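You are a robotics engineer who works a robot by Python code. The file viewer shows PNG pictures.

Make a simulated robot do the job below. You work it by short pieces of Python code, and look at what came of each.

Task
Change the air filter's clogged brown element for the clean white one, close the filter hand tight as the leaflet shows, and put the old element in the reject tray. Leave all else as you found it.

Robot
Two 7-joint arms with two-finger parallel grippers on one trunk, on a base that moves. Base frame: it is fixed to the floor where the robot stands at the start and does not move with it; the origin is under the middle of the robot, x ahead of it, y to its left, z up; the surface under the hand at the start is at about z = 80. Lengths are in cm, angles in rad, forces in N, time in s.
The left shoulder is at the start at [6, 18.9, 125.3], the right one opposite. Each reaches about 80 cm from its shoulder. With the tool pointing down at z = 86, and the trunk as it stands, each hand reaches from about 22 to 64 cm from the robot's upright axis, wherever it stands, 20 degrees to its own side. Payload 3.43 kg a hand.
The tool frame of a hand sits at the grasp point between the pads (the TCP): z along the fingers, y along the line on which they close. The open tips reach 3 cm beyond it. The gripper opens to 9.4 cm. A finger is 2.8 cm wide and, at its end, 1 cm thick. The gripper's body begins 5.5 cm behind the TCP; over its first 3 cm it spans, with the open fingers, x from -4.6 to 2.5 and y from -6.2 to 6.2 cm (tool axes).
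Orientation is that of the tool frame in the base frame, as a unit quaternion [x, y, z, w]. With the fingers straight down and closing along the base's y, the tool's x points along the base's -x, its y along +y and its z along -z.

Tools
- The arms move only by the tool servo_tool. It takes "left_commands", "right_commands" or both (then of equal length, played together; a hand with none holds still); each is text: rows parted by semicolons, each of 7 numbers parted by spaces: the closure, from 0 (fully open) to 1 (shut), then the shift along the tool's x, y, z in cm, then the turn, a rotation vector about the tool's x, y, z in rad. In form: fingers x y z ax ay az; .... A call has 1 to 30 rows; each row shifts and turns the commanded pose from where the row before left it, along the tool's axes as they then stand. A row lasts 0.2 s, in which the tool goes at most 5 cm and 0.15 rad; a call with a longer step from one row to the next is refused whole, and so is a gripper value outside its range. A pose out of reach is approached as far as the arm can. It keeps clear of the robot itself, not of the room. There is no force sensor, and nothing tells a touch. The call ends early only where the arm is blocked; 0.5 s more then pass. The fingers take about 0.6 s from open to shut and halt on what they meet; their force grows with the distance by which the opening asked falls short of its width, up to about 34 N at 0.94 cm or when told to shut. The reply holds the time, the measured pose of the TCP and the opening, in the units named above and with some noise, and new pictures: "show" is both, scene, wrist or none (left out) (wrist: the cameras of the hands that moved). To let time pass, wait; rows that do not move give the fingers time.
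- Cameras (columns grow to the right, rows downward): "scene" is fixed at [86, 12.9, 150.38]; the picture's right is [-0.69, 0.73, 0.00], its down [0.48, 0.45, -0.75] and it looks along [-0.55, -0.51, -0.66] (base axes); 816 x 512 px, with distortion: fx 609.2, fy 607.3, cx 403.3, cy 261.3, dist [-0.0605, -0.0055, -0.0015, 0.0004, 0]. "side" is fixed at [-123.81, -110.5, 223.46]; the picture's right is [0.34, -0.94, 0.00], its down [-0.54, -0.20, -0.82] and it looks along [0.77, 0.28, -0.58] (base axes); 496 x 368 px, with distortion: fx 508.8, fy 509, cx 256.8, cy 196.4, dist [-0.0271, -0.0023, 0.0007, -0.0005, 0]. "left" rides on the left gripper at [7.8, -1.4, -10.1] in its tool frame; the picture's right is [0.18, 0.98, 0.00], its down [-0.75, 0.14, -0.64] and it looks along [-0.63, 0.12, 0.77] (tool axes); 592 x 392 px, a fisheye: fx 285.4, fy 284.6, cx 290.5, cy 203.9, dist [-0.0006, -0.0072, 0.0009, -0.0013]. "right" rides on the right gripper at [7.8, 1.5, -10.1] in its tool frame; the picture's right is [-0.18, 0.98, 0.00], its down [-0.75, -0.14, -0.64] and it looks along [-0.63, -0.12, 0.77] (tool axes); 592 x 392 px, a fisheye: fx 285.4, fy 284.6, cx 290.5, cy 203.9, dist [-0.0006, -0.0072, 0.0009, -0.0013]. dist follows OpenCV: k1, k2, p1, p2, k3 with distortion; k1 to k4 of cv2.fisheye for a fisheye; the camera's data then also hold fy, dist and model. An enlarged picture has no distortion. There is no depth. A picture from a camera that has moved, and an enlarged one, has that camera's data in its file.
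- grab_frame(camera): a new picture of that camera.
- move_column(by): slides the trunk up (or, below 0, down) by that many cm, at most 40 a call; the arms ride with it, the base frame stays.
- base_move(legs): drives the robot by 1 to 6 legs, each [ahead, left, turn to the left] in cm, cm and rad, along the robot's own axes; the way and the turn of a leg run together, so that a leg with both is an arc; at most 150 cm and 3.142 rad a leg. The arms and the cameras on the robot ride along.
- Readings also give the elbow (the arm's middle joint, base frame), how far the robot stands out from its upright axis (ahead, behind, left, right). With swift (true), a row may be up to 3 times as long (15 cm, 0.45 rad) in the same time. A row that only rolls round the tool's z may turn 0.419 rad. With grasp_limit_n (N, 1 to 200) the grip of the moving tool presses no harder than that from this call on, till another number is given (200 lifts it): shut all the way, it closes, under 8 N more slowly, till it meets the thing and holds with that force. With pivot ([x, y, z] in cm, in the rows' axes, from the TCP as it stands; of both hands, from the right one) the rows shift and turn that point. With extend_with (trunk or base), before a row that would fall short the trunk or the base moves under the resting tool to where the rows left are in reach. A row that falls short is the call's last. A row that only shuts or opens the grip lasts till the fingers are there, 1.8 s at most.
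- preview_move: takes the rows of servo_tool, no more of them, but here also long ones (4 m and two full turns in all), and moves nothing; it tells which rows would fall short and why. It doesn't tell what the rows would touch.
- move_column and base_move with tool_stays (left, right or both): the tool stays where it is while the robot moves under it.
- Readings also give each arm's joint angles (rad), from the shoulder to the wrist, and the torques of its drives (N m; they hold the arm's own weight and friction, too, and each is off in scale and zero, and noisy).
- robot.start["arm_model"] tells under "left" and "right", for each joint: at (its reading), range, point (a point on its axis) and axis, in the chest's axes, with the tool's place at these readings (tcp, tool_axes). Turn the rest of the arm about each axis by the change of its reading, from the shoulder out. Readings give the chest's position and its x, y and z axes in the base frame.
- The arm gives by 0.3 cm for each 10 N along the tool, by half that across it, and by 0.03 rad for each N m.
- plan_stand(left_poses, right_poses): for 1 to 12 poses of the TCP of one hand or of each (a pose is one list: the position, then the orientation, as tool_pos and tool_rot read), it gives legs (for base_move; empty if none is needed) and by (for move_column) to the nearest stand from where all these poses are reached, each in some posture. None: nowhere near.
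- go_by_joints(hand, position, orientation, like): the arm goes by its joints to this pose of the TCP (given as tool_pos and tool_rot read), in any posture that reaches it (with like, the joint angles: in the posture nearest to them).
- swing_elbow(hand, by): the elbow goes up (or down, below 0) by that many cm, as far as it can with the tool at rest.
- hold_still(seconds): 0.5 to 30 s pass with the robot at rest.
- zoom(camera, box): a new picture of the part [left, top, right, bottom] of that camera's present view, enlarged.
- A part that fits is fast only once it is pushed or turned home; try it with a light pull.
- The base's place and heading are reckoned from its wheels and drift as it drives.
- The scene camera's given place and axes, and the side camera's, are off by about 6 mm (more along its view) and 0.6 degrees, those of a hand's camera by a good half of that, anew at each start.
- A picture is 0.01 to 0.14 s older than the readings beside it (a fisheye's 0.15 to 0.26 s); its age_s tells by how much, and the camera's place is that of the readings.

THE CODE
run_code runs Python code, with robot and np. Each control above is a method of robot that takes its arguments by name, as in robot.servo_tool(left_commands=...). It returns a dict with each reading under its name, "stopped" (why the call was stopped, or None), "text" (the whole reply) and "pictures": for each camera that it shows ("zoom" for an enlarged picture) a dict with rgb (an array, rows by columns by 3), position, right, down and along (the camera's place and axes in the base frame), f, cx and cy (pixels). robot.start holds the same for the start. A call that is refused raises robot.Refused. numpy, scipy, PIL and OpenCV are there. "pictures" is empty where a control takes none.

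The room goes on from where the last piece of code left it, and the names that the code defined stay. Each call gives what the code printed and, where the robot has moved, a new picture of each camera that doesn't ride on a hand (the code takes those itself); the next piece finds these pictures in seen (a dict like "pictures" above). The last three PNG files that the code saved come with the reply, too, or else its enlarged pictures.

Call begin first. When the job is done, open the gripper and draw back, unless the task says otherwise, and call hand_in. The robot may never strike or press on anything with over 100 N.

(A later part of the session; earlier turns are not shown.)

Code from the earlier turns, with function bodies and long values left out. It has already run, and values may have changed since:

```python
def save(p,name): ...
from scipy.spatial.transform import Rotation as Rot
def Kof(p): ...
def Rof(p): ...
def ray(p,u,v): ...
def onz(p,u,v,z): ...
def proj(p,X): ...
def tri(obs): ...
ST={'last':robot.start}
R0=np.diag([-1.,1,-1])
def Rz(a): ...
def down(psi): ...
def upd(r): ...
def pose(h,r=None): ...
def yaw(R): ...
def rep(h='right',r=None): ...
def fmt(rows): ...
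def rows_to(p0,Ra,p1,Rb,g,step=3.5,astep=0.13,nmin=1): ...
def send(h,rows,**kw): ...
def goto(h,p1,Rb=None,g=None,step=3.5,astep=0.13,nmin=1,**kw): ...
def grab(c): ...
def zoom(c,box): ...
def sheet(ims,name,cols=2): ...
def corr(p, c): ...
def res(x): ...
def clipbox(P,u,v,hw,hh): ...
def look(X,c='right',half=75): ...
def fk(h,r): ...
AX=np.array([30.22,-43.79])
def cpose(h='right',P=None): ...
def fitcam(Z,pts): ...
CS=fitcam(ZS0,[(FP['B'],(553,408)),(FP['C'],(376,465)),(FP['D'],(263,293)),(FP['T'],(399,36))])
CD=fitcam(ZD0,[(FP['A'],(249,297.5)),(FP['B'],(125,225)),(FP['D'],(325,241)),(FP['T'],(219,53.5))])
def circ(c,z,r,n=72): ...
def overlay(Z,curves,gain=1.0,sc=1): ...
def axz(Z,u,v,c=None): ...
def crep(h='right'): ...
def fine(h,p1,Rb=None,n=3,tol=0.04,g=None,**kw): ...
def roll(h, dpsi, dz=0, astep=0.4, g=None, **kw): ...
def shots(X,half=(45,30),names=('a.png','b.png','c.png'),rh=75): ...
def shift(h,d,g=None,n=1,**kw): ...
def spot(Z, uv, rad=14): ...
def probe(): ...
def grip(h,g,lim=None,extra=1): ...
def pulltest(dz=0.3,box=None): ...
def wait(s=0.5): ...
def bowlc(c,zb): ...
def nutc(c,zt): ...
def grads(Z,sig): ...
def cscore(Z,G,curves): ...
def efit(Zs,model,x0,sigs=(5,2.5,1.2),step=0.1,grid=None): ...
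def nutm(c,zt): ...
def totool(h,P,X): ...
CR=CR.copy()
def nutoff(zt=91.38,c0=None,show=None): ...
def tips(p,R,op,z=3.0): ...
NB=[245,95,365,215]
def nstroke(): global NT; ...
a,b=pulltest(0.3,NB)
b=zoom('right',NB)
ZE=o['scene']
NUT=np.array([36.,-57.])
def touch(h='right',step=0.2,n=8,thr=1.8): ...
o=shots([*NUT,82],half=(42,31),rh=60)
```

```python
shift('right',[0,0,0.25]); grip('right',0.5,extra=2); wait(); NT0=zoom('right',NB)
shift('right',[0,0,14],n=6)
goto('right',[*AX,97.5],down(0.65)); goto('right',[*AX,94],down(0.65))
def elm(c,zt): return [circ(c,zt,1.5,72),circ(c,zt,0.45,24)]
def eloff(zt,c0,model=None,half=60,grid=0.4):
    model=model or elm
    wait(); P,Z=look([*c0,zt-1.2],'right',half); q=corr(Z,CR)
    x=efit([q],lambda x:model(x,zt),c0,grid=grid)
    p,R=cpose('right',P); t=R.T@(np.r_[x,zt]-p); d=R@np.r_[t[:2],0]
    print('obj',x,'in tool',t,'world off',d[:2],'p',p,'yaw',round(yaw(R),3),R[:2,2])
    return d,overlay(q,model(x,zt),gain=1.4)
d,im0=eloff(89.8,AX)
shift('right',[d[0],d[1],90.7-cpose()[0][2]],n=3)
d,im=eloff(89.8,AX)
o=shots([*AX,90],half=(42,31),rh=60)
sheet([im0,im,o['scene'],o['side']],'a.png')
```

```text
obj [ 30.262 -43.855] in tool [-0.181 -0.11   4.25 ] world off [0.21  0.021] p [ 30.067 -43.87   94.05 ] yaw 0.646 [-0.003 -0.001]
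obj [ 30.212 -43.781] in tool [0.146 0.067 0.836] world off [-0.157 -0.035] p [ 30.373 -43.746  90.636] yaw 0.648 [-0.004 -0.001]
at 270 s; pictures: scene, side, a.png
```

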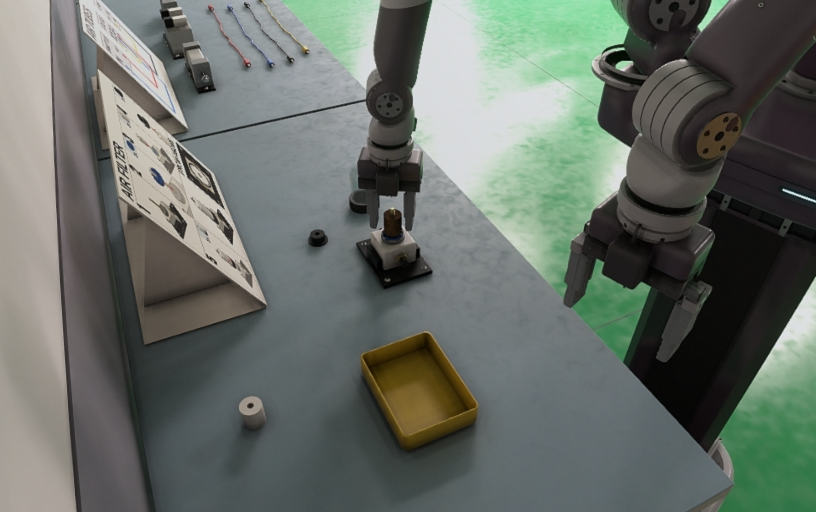

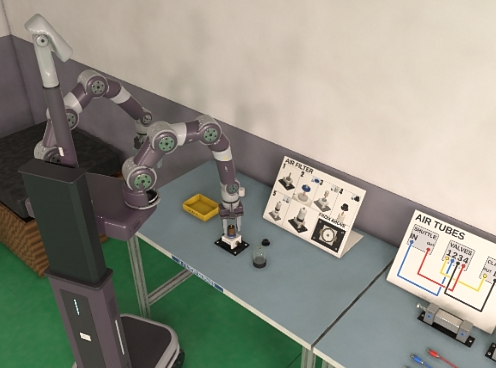

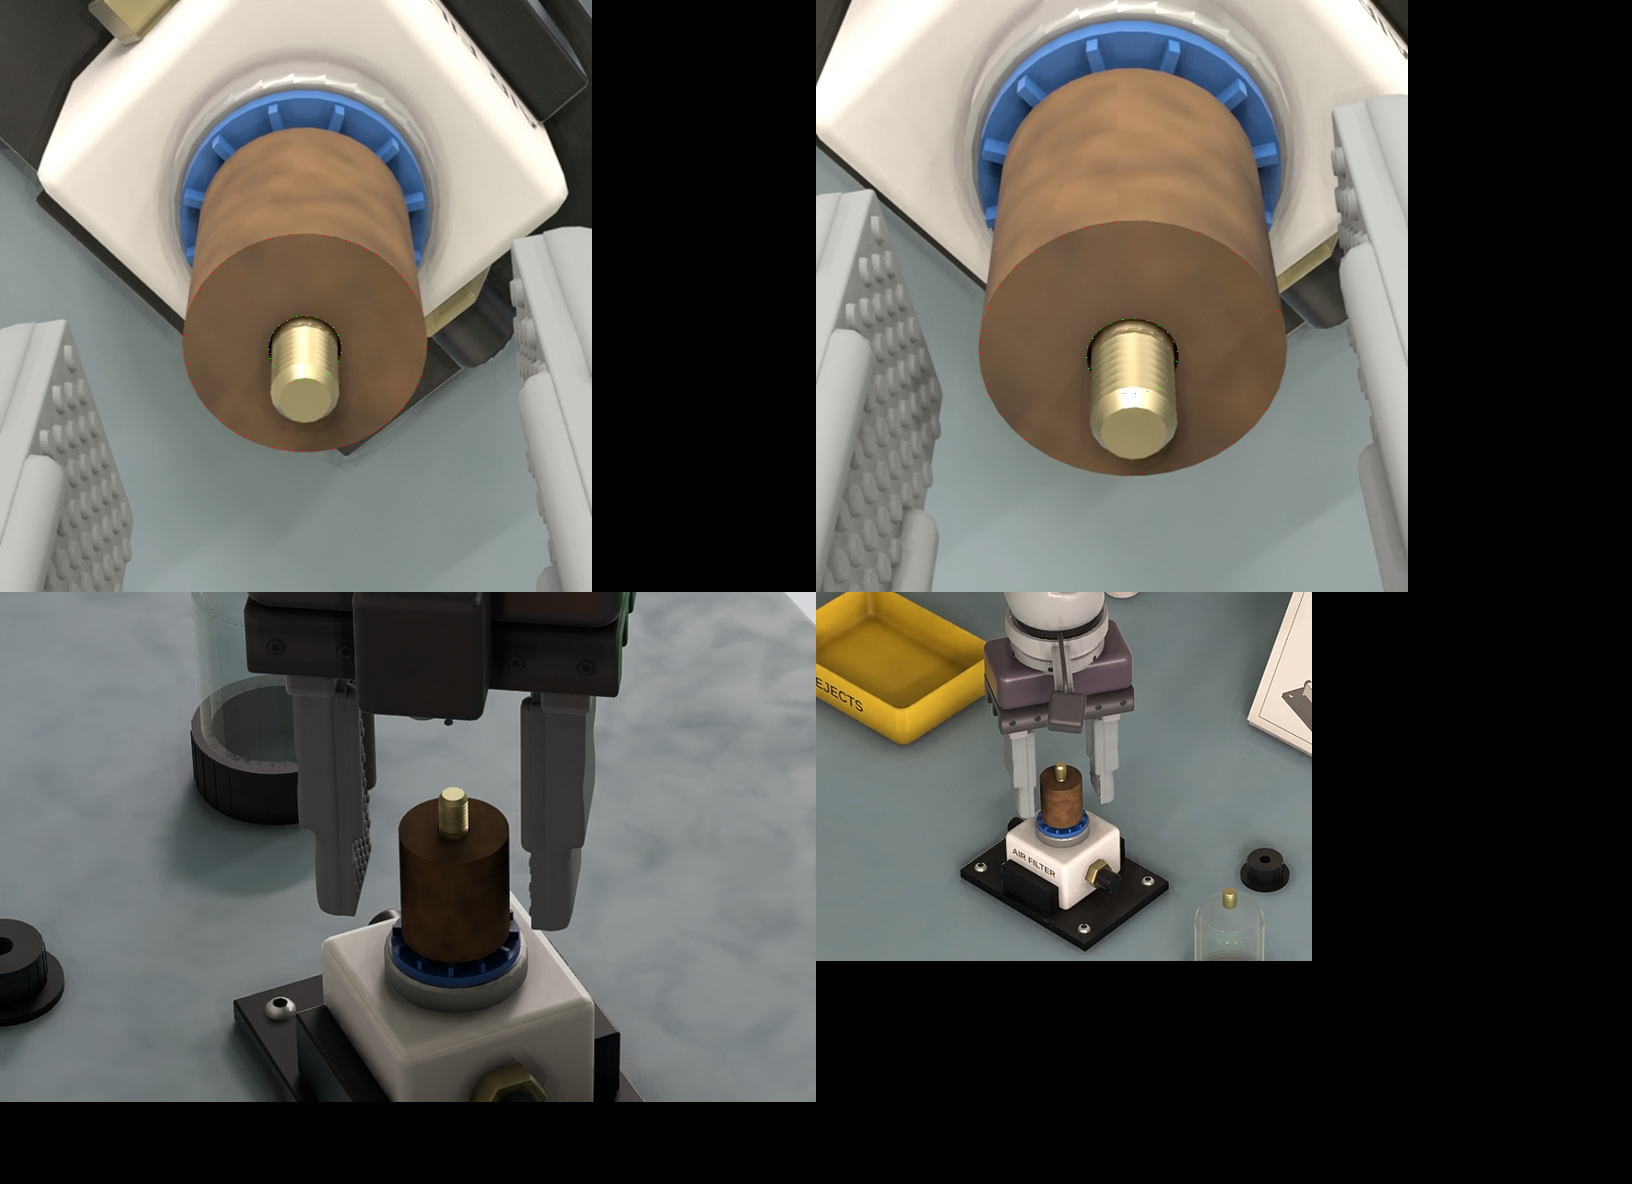

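```python
shift('right',[-0.08,-0.02,0]); grip('right',0.62); grip('right',1.0,lim=15,extra=2); wait(); crep()
EB=[235,85,375,225]
E0=zoom('right',EB)
ims=[E0]
for i in range(6):
    shift('right',[0,0,0.4 if i<2 else 1.0],n=1 if i<2 else 2); crep()
    if ST['last']['right_joint torques'][1]<-18: print('load');break
    if i in(1,3,5): wait(); ims.append(zoom('right',EB))
o=shots([*AX,90],half=(42,31),rh=60)
sheet(ims+[o['scene'],o['side']],'a.png')
```

```text
t=273.1 cam-pose p=[ 30.455 -43.648  90.7  ] yaw=0.654 z_ax=[-0.007  0.002] open=2.92 j7=-1.431 tq=[ -0.9  -15.48  -8.62  -3.17   0.06  -0.59   0.11]
t=273.7 cam-pose p=[ 30.31  -43.823  91.014] yaw=0.654 z_ax=[-0.009  0.003] open=2.92 j7=-1.436 tq=[  0.06 -15.32  -8.13  -3.2    0.06  -0.35   0.04]
t=274.3 cam-pose p=[ 30.384 -43.854  91.543] yaw=0.654 z_ax=[-0.007  0.001] open=2.92 j7=-1.435 tq=[ -1.14 -15.23  -8.07  -3.42  -0.03  -0.31   0.04]
t=275.5 cam-pose p=[ 30.317 -43.774  92.379] yaw=0.654 z_ax=[-0.007  0.004] open=2.92 j7=-1.447 tq=[  0.57 -15.33  -8.45  -3.82  -0.08  -0.49   0.09]
t=276.2 cam-pose p=[ 30.402 -43.812  93.514] yaw=0.656 z_ax=[-0.009  0.007] open=2.92 j7=-1.449 tq=[  0.14 -16.    -9.28  -4.07   0.01  -0.65   0.01]
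t=277.5 cam-pose p=[ 30.328 -43.703  94.387] yaw=0.654 z_ax=[-0.009  0.005] open=2.92 j7=-1.438 tq=[ -0.82 -14.9   -8.97  -3.8   -0.05  -0.51   0.06]
t=278.3 cam-pose p=[ 30.448 -43.869  95.518] yaw=0.654 z_ax=[-0.006 -0.001] open=2.92 j7=-1.436 tq=[ -0.89 -13.79  -7.3   -1.93   0.07   0.12   0.06]
at 279 s; pictures: scene, side, a.png
```

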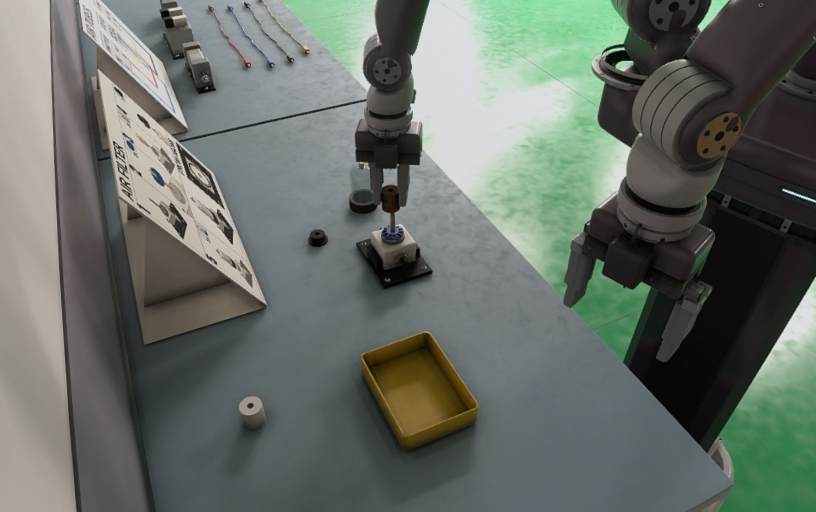

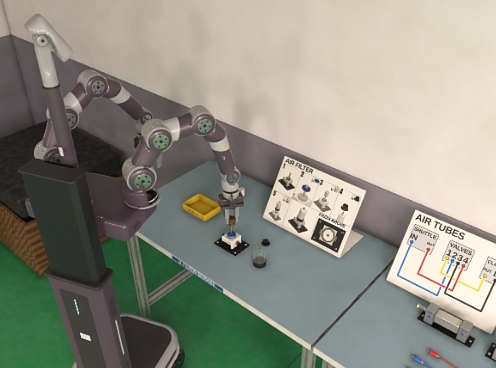

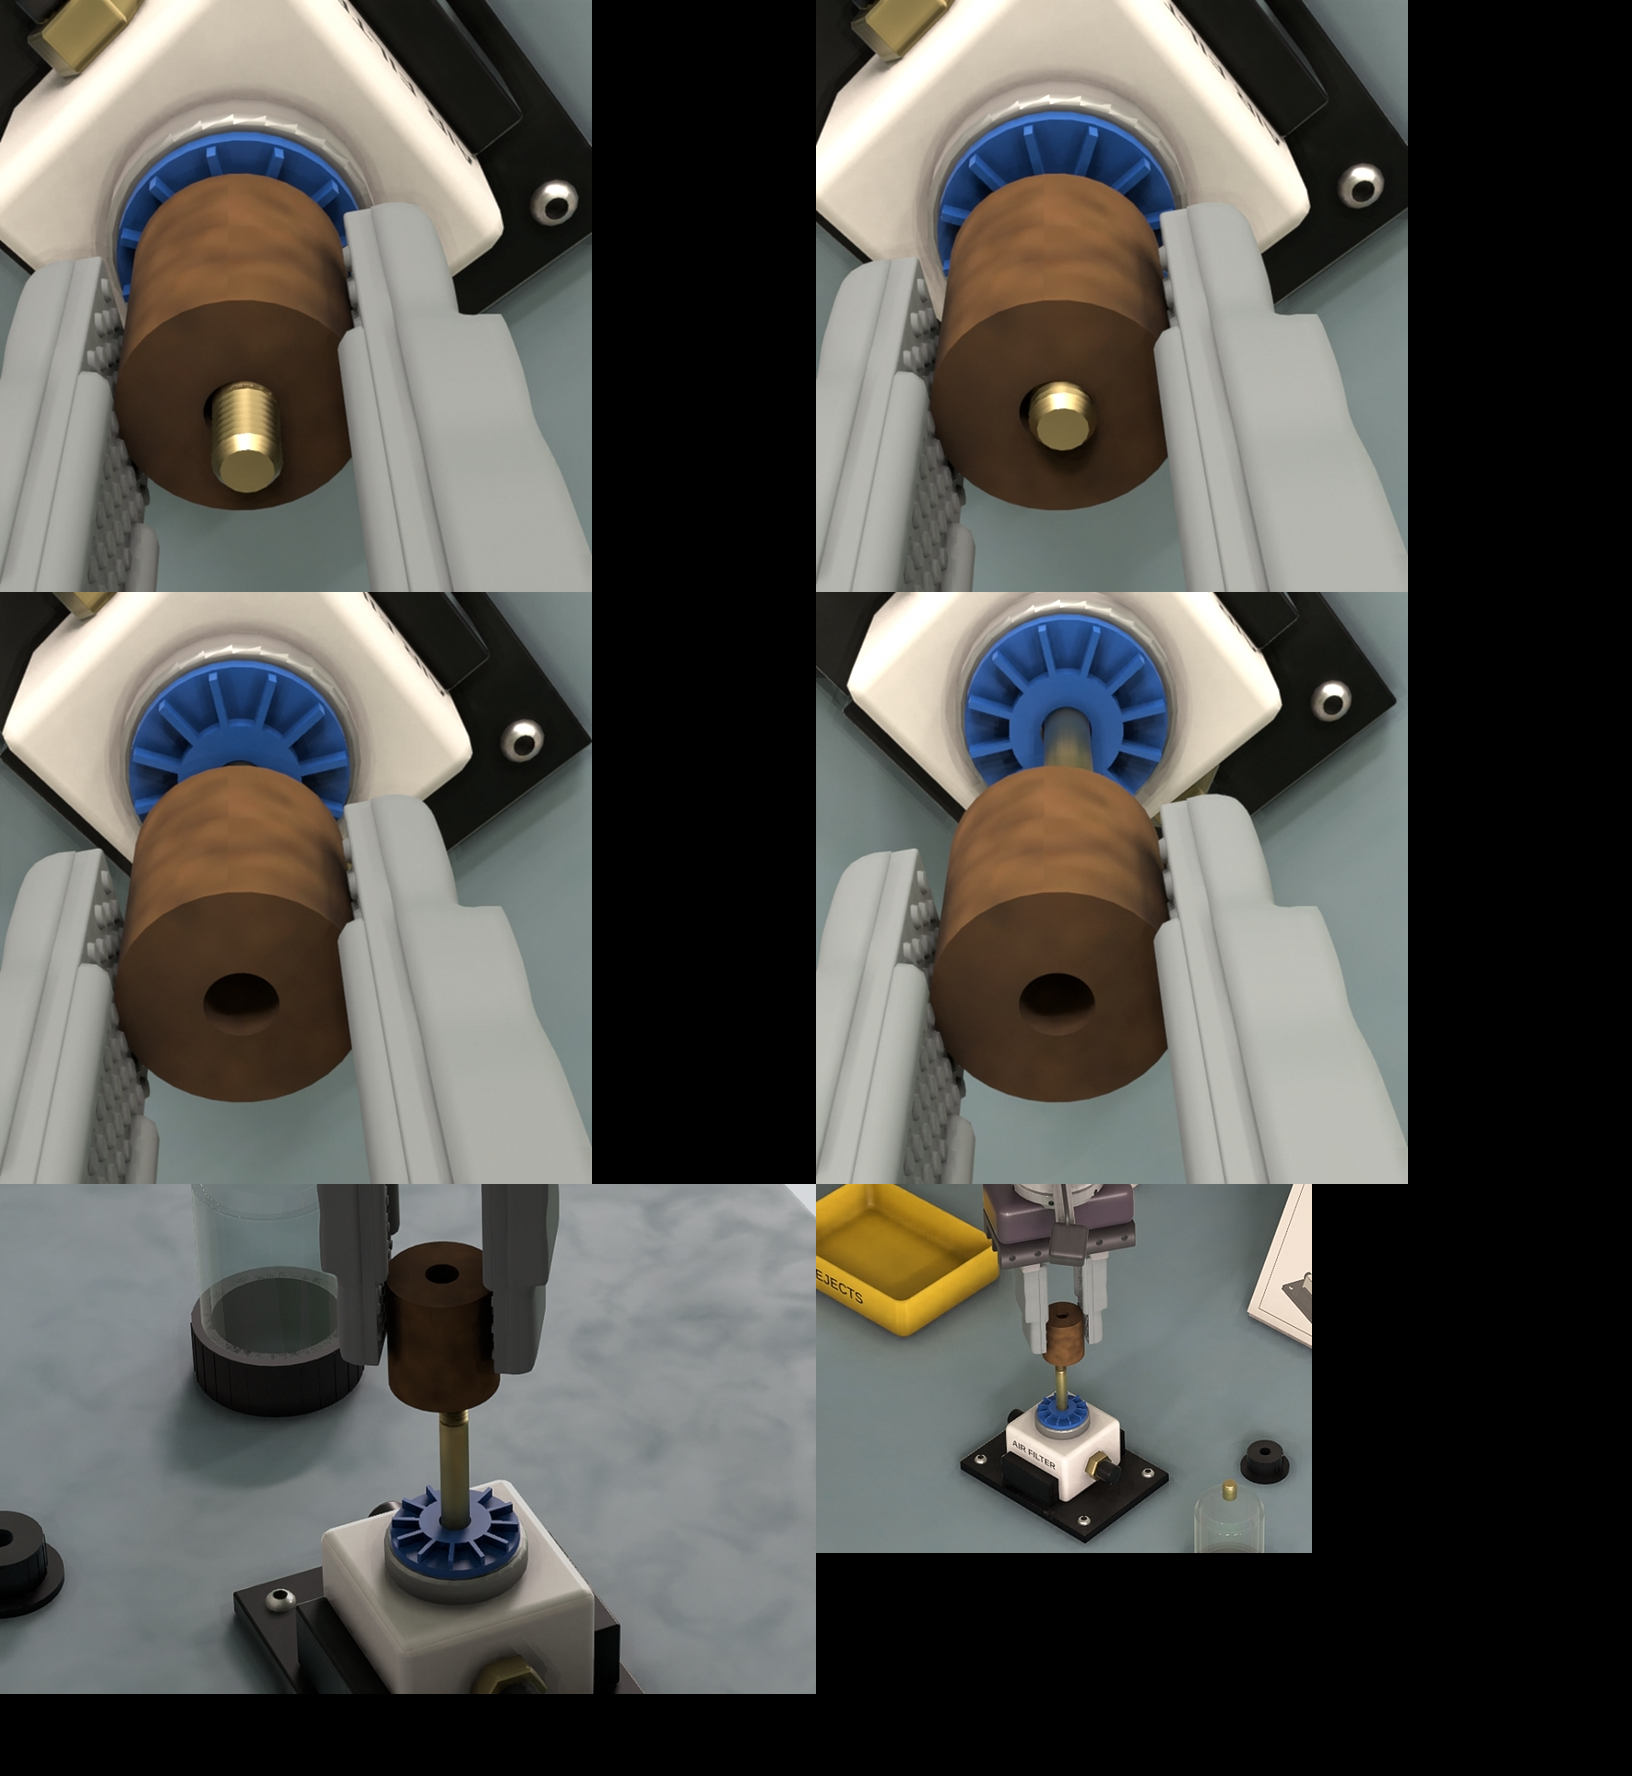

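```python
shift('right',[0,0,4],n=2)
Sq=corr(grab('scene'),CS); Dq=corr(grab('side'),CD)
ZT=corr(zoom('scene',[320,322,530,454]),CS); ZTD=corr(zoom('side',[175,180,235,225]),CD)
ZW=corr(zoom('scene',[185,370,321,455]),CS); ZWD=corr(zoom('side',[200,160,283,222]),CD)
sheet([ZT,ZTD,ZW,ZWD],'a.png')
for z in (83,83.5,84):
    c=np.array([onz(Sq,*uv,z) for uv in [(361,355),(428,332),(478,406),(406,438)]]); print(c.mean(0),c[:,:2].ravel())
```

```text
[ 48.284 -21.376  83.   ] [ 50.563 -30.224  40.734 -26.26   45.896 -12.734  55.944 -16.283]
[ 48.568 -21.123  83.5  ] [ 50.83  -29.906  41.074 -25.972  46.197 -12.546  56.171 -16.069]
[ 48.851 -20.871  84.   ] [ 51.096 -29.588  41.413 -25.683  46.499 -12.358  56.398 -15.854]
at 280 s; pictures: scene, side, a.png
```

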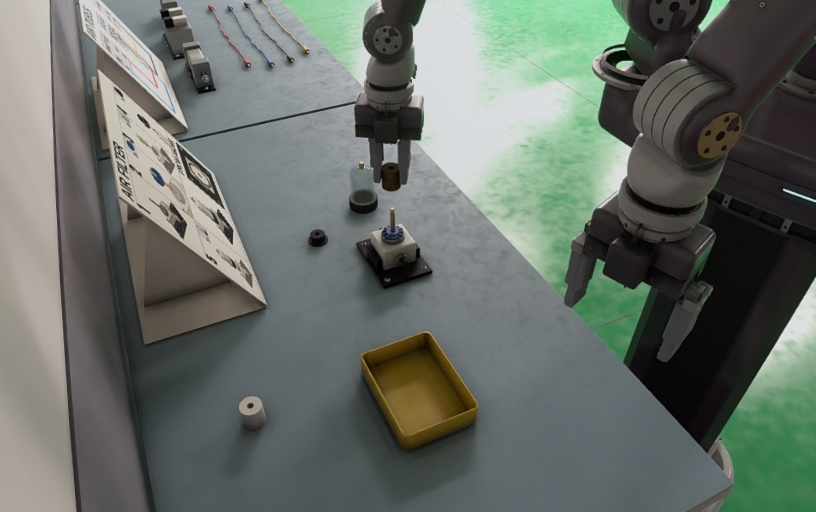

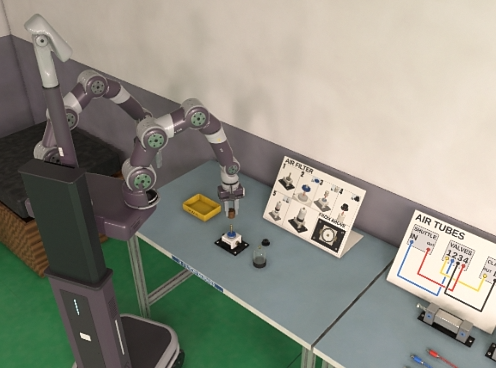

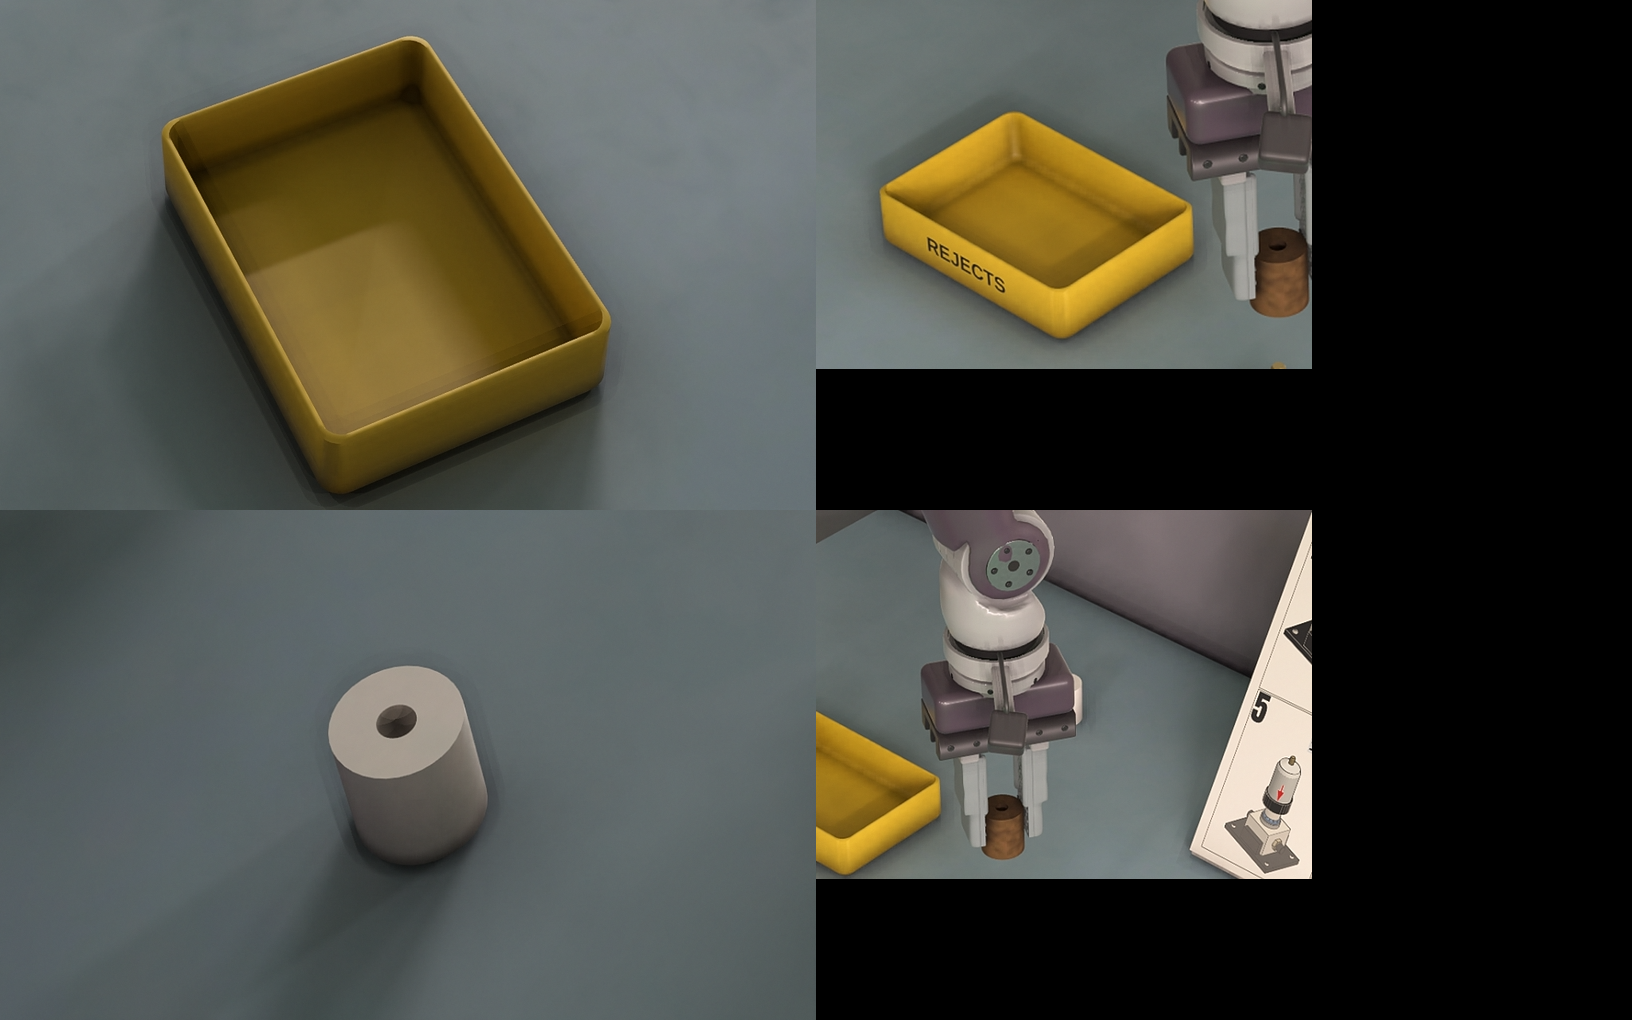

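```python
OLD=np.array([32.,-26.])
p0,Ra=pose('right')
rows=rows_to(p0,Ra,np.r_[OLD,99],down(-0.4),1.0,step=30,astep=3)+rows_to(np.r_[OLD,99],down(-0.4),np.r_[OLD,84.4],down(-0.4),1.0,step=5)
print(robot.preview_move(right_commands=fmt(rows))['text'])
goto('right',[*OLD,99],down(-0.4)); goto('right',[*OLD,85.2],down(-0.4),step=2.5); wait(); crep()
print(touch(thr=1.0,n=6))
o=shots([*OLD,82],half=(42,31),rh=60)
sheet([o['right'],o['scene'],o['side']],'a.png')
```

```text
every row is in reach
t=284.1 cam-pose p=[ 32.026 -26.395  85.397] yaw=-0.401 z_ax=[ 0.004 -0.006] open=2.92 j7=0.105 tq=[ -1.02 -13.09  -4.72  -0.1    0.05  -0.03   0.07]
t=285.5 cam-pose p=[ 32.009 -26.37   85.177] yaw=-0.402 z_ax=[ 0.005 -0.006] open=2.92 j7=0.105 tq=[ -0.68 -13.06  -4.73  -0.28   0.06   0.04   0.11]
t=286.0 cam-pose p=[ 32.    -26.168  85.101] yaw=-0.402 z_ax=[ 0.004 -0.005] open=2.92 j7=0.108 tq=[ -0.63 -12.92  -4.87   0.12   0.02  -0.04   0.13]
t=286.5 cam-pose p=[ 32.    -26.297  84.719] yaw=-0.401 z_ax=[ 0.006 -0.005] open=2.92 j7=0.108 tq=[ -0.71 -12.81  -4.66  -0.4    0.11  -0.05   0.07]
t=287.0 cam-pose p=[ 31.999 -26.139  84.616] yaw=-0.401 z_ax=[ 0.004 -0.005] open=2.92 j7=0.108 tq=[ -1.06 -13.12  -4.36   0.03   0.05  -0.01   0.14]
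t=287.5 cam-pose p=[ 31.963 -26.233  84.336] yaw=-0.402 z_ax=[ 0.004 -0.004] open=2.92 j7=0.11 tq=[ -0.55 -13.41  -5.19   0.13   0.15   0.11   0.08]
t=287.9 cam-pose p=[ 31.981 -26.239  84.323] yaw=-0.402 z_ax=[ 0.004 -0.004] open=2.92 j7=0.112 tq=[-0.91 -9.56 -3.75 -0.96 -0.01 -0.05  0.12]
True
at 288 s; pictures: scene, side, a.png
```

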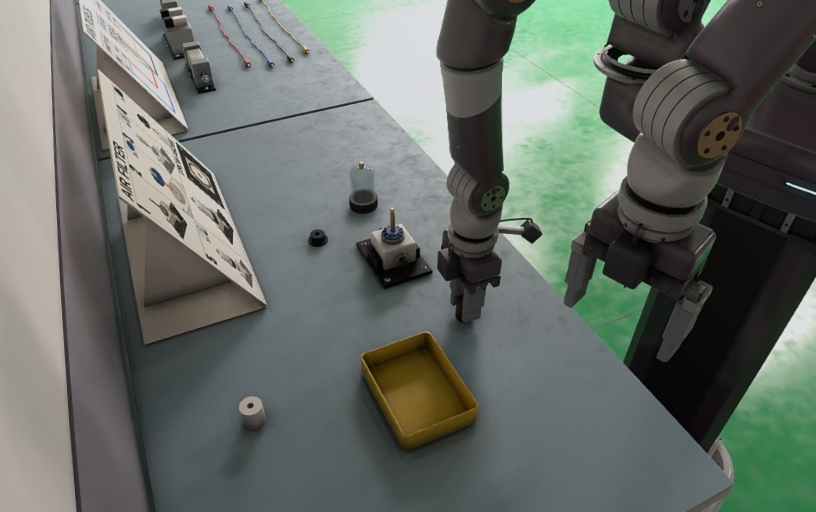

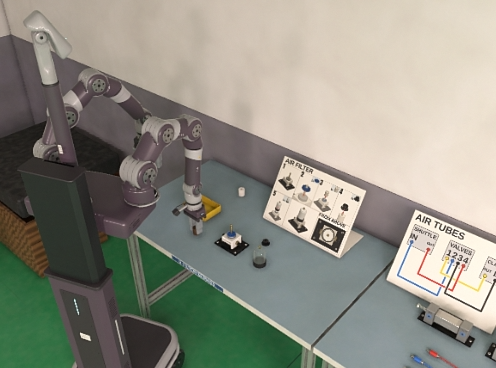

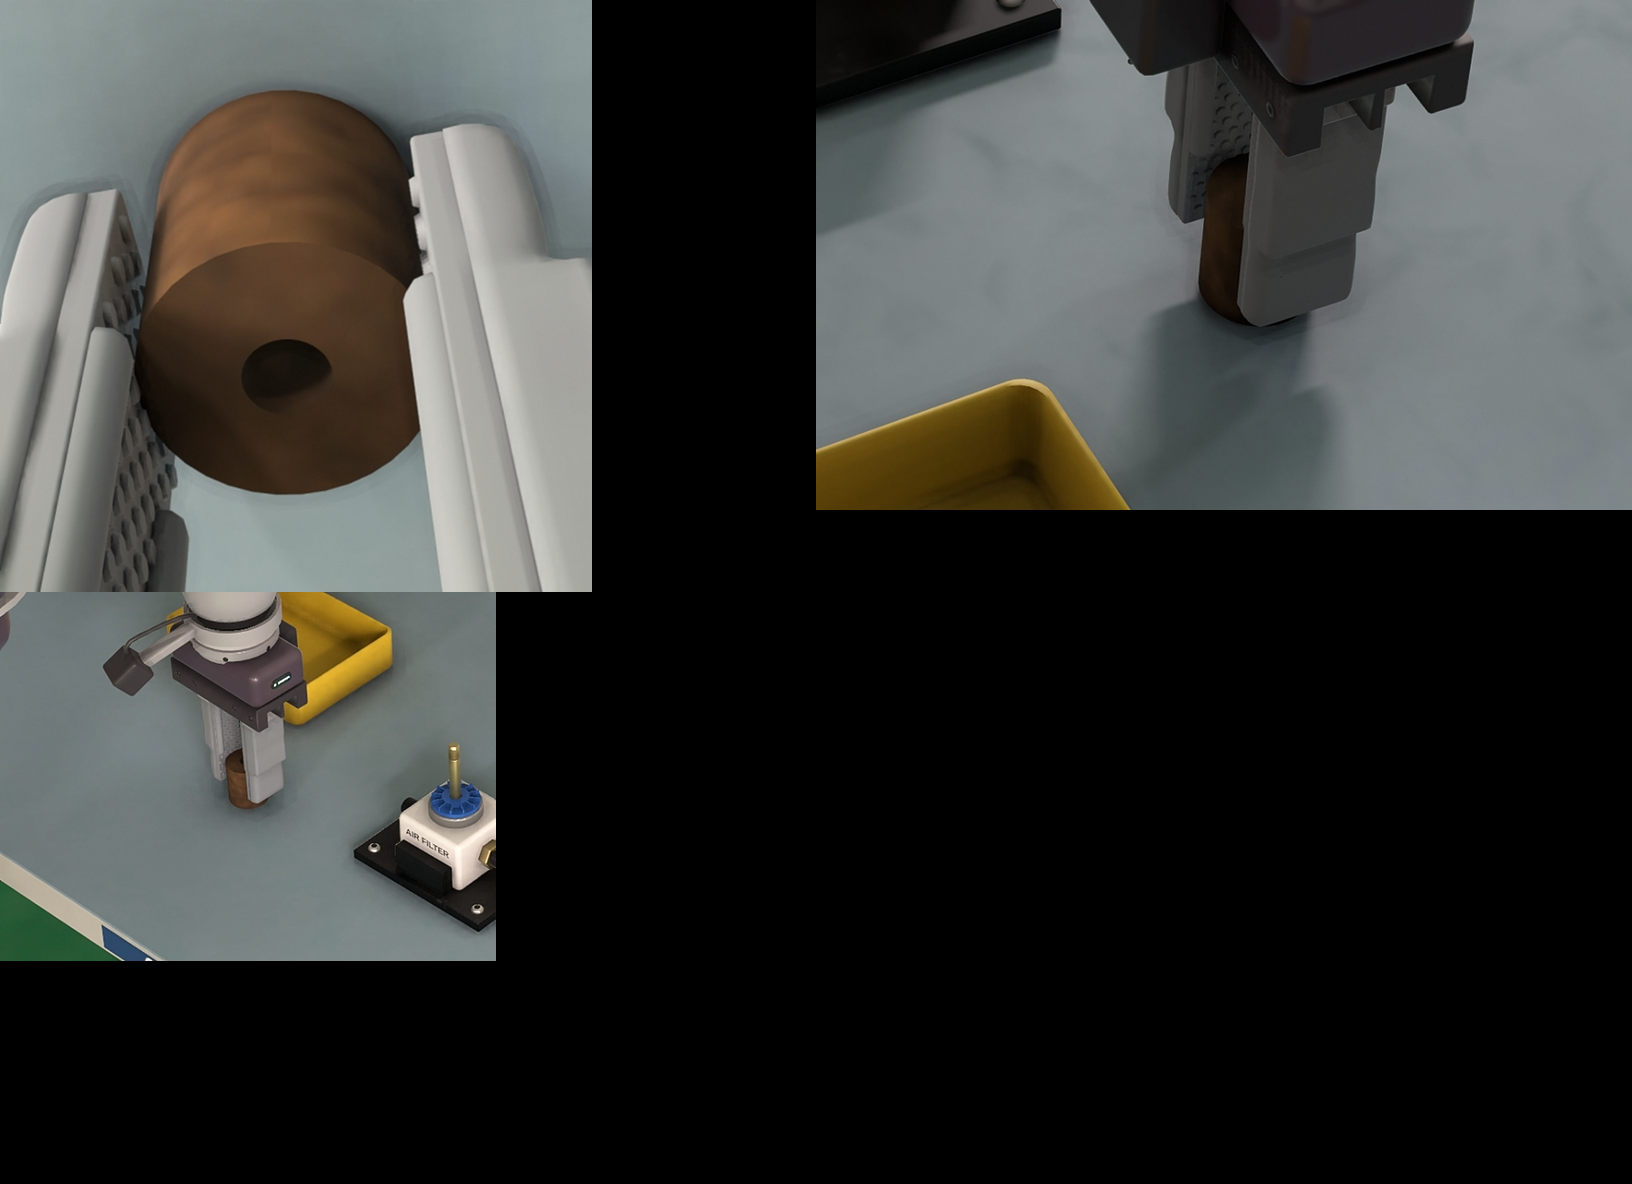

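```python
shift('right',[0,0,0.2]); grip('right',0.4,extra=2); shift('right',[0,0,13],n=5); crep()
ZW=corr(zoom('scene',[185,370,321,455]),CS); ZWD=corr(zoom('side',[200,160,283,222]),CD)
x=efit([ZW],lambda x:elm(x,83.5),onz(ZW,397,211,83.5)[:2]);print(x)
x2=efit([ZW,ZWD],lambda x:elm(x[:2],x[2]),np.r_[x,83.5],sigs=(2.5,1.2));print(x2)
sheet([overlay(ZW,elm(x2[:2],x2[2])),overlay(ZWD,elm(x2[:2],x2[2]))],'a.png')
NEW=x2[:2]
az=np.arctan2(NEW[1]+18.9,NEW[0]-6)
def tilted(az,t,flip=False):
    R=Rz(az)@Rot.from_rotvec([0,-t,0]).as_matrix()@R0
    return R@Rz(np.pi) if flip else R
p0,Ra=pose('right')
for t in (0,0.3,0.45,0.6,0.75):
    Rb=tilted(az,t); tgt=np.r_[NEW,83.6]-Rb[:,2]*0.8
    rows=rows_to(p0,Ra,tgt+[0,0,8],Rb,0.4,step=10,astep=0.3)+rows_to(tgt+[0,0,8],Rb,tgt,Rb,0.4,step=5)
    print(t,Rb[:,2],robot.preview_move(right_commands=fmt(rows))['text'])
print(ST['last']['text'])
```

```text
t=290.8 cam-pose p=[ 31.961 -26.199  97.205] yaw=-0.402 z_ax=[ 0.005 -0.002] open=5.59 j7=0.051 tq=[ -0.37 -11.1   -5.52  -0.67   0.16   0.13   0.02]
[ 66.832 -34.154]
[ 66.798 -34.196  83.421]
0 [ 0.  0. -1.] right hand would fall short: row 4, 5, 6 (row 4: joint 6 at its end (1 is at the shoulder); short by 5.9 cm and 0.035 rad; no clear posture reaches the last pose from here; it does with the base 10.0 cm ahead and 0.0 to the left and the trunk moved by -15.0; with extend_with the robot looks for a place from which the rows are in reach)
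0.3 [ 0.287 -0.072 -0.955] right hand would fall short: row 6 (row 6: the arm is stretched; short by 2.7 cm and 0.0 rad; the last pose is in reach with the trunk moved by -5.0 cm; with extend_with the robot looks for a place from which the rows are in reach)
0.45 [ 0.422 -0.106 -0.9  ] every row is in reach
0.6 [ 0.548 -0.138 -0.825] every row is in reach
0.75 [ 0.661 -0.166 -0.732] every row is in reach
t: 290.8
left_tool_pos: [41.48, -0.37, 107.72]
left_tool_rot: [0.0, 1.0, 0.001, -0.001]
left_opening: 9.41
left_joint angles: [-0.497, 0.466, 0.374, 1.669, -0.002, 0.634, 0.497]
left_joint torques: [1.48, -11.29, -9.95, -5.51, -0.14, 0.04, 0.0]
left_elbow: [24.6, 8.78, 148.21]
right_tool_pos: [32.02, -26.07, 97.26]
right_tool_rot: [0.2, 0.98, -0.001, 0.002]
right_opening: 5.59
right_joint angles: [0.267, 0.506, 0.531, 2.103, 0.084, -0.007, 0.051]
right_joint torques: [-0.37, -11.1, -5.52, -0.67, 0.16, 0.13, 0.02]
right_elbow: [28.39, -25.08, 145.02]
right joints allow a turn about the tool's z of: [5.585, -3.142]
trunk travel left (down, up): [-82.6, 16.4]
robot x, y, heading: [0.4, 0.06, 0.003]
stands out: [46.8, 23.0, 27.7, 31.4]
chest position: [0.24, -0.08, 125.89]
chest axes: [[1.0, 0.0, -0.0017], [0.0, 1.0, 0.0008], [0.0017, -0.0008, 1.0]]
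at 291 s; pictures: scene, side, a.png
```

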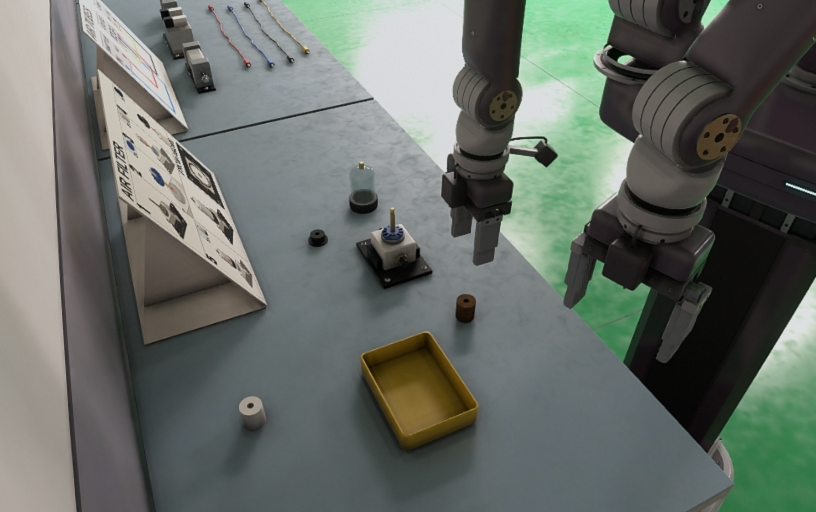

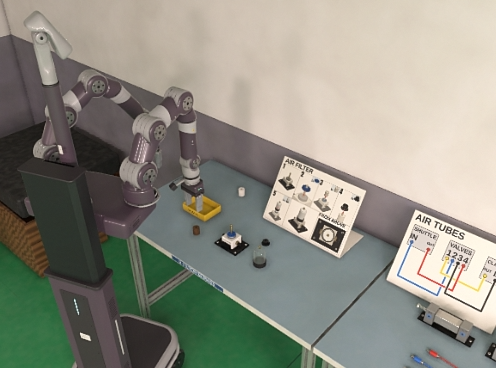

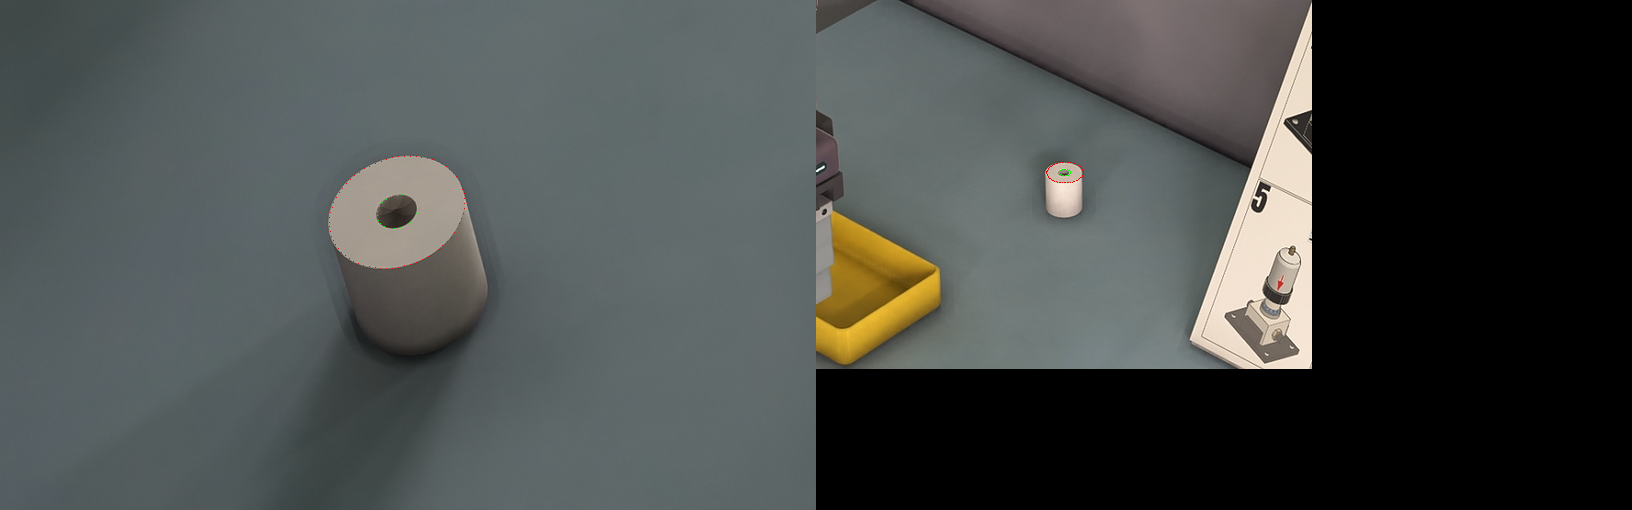

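```python
TT=0.55; RW=tilted(az,TT); a2=np.array([np.cos(az),np.sin(az)])
goto('right',[45,-29,98],tilted(az,0.2),g=0.35)
goto('right',[*(NEW-0.9*a2),96],RW); goto('right',[*(NEW-0.9*a2),88.5],RW,step=2.5)
d,im=eloff(83.5,NEW,grid=0.6)
o=shots([*NEW,84],half=(60,40),rh=60); rep()
sheet([im,o['scene'],o['side']],'a.png')
```

```text
obj [ 66.136 -34.052] in tool [2.425 0.076 4.162] world off [-1.987  0.57 ] p [ 66.009 -34.085  88.316] yaw -0.243 [ 0.508 -0.129]
t=296.1 right p=[ 65.98 -34.    88.51] yaw=-0.244 z_ax=[ 0.509 -0.128 -0.851] open=6.09 stop=None
   q=[ 0.246  1.377  0.162  0.942 -0.009  0.105  0.005] tq=[ -1.08 -19.9   -9.27  -4.52   0.15  -0.58   0.04]
at 296 s; pictures: scene, side, a.png
```

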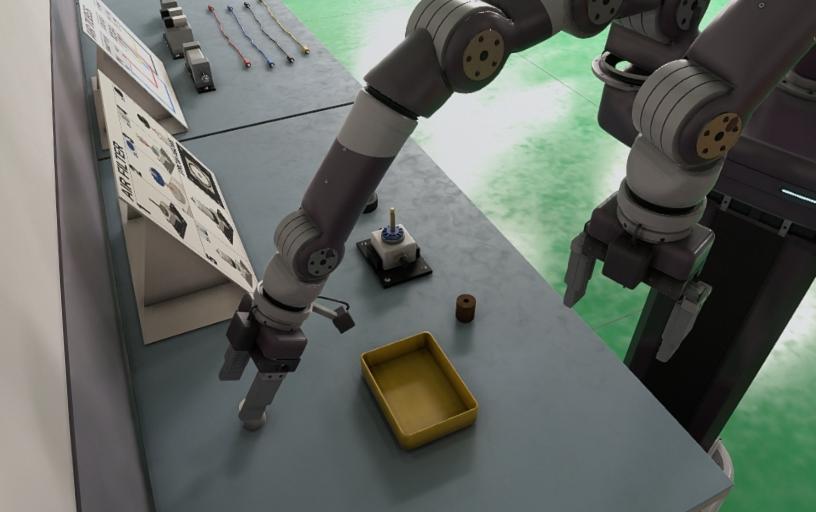

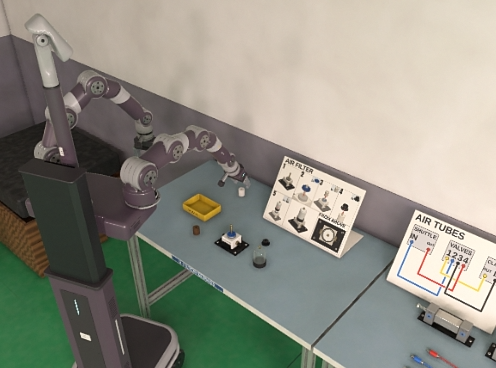

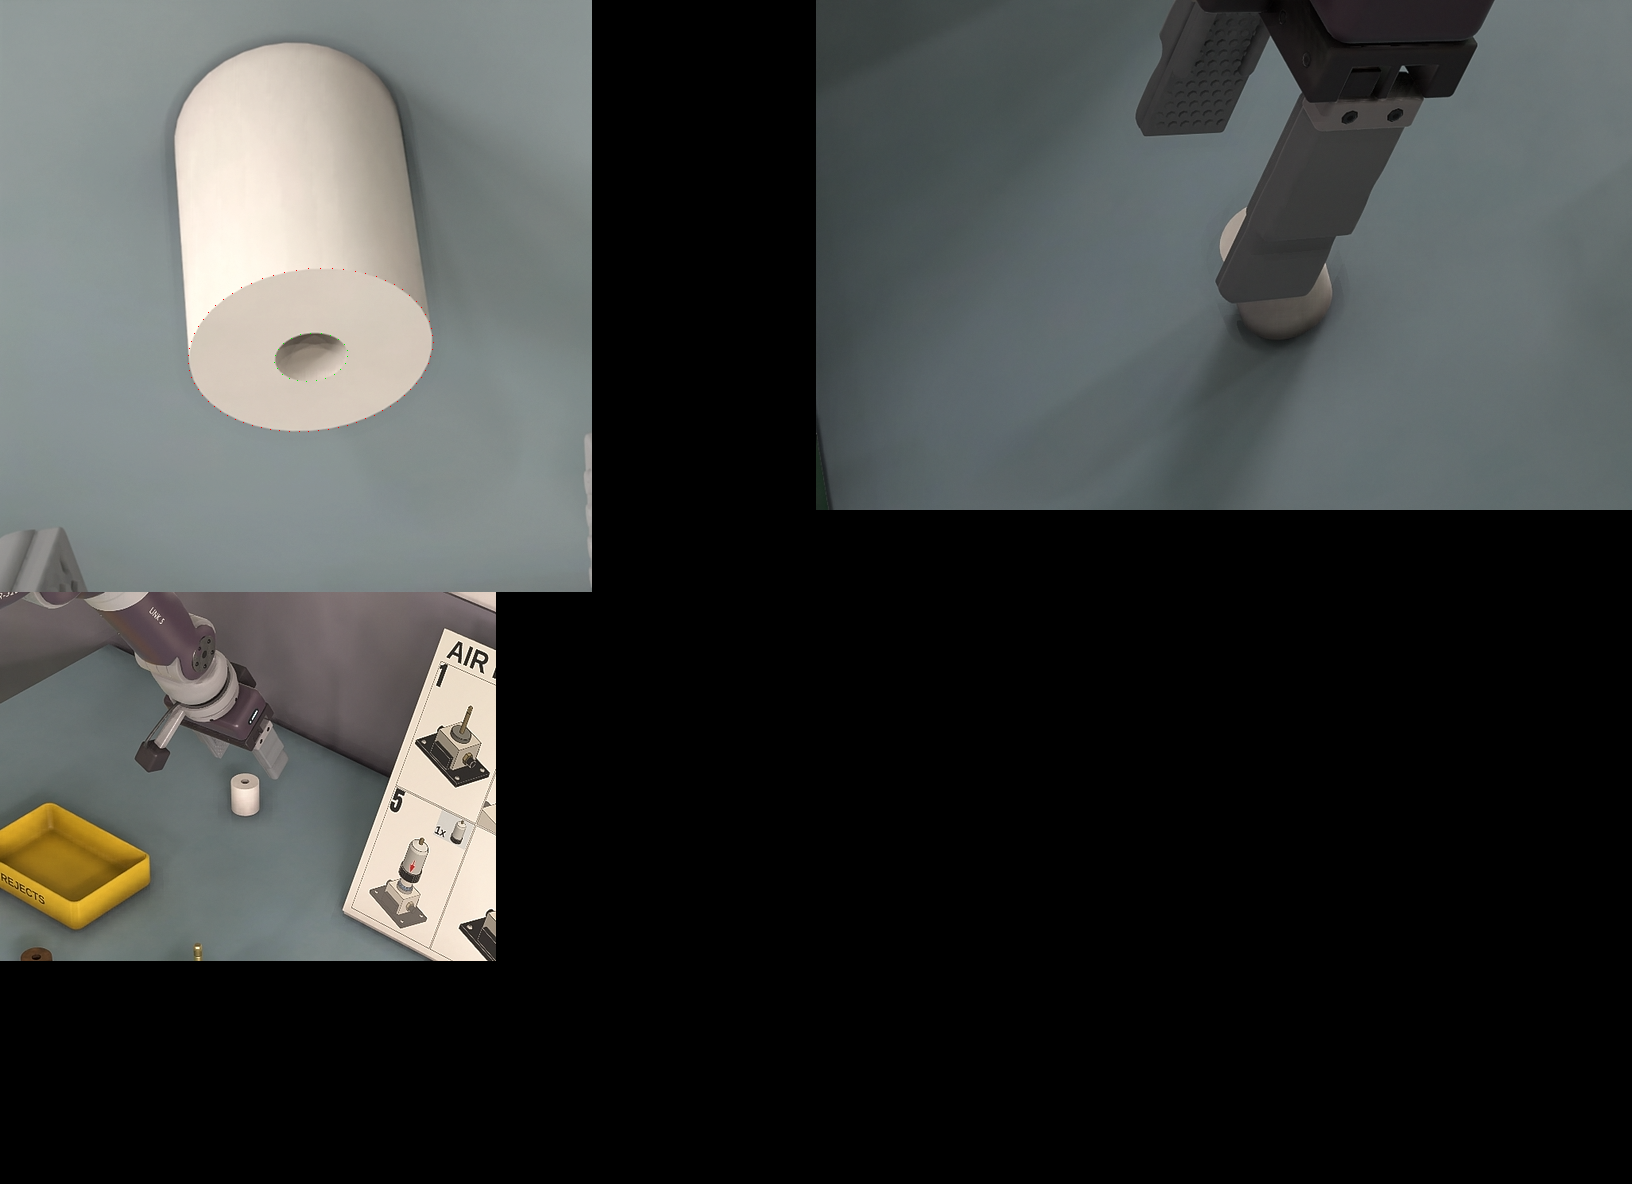

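```python
NEW=np.array([66.3,-34.07])
goto('right',[*(NEW-0.9*a2),84.3],RW,step=1.5); wait(); crep()
o=shots([*NEW,83],half=(45,31),rh=70)
sheet([o['right'],o['scene'],o['side']],'a.png')
```

```text
t=297.7 cam-pose p=[ 65.359 -34.054  84.157] yaw=-0.252 z_ax=[ 0.504 -0.132] open=6.09 j7=0.056 tq=[ -1.16 -20.08  -9.32  -4.38   0.09  -0.56   0.05]
at 298 s; pictures: scene, side, a.png
```

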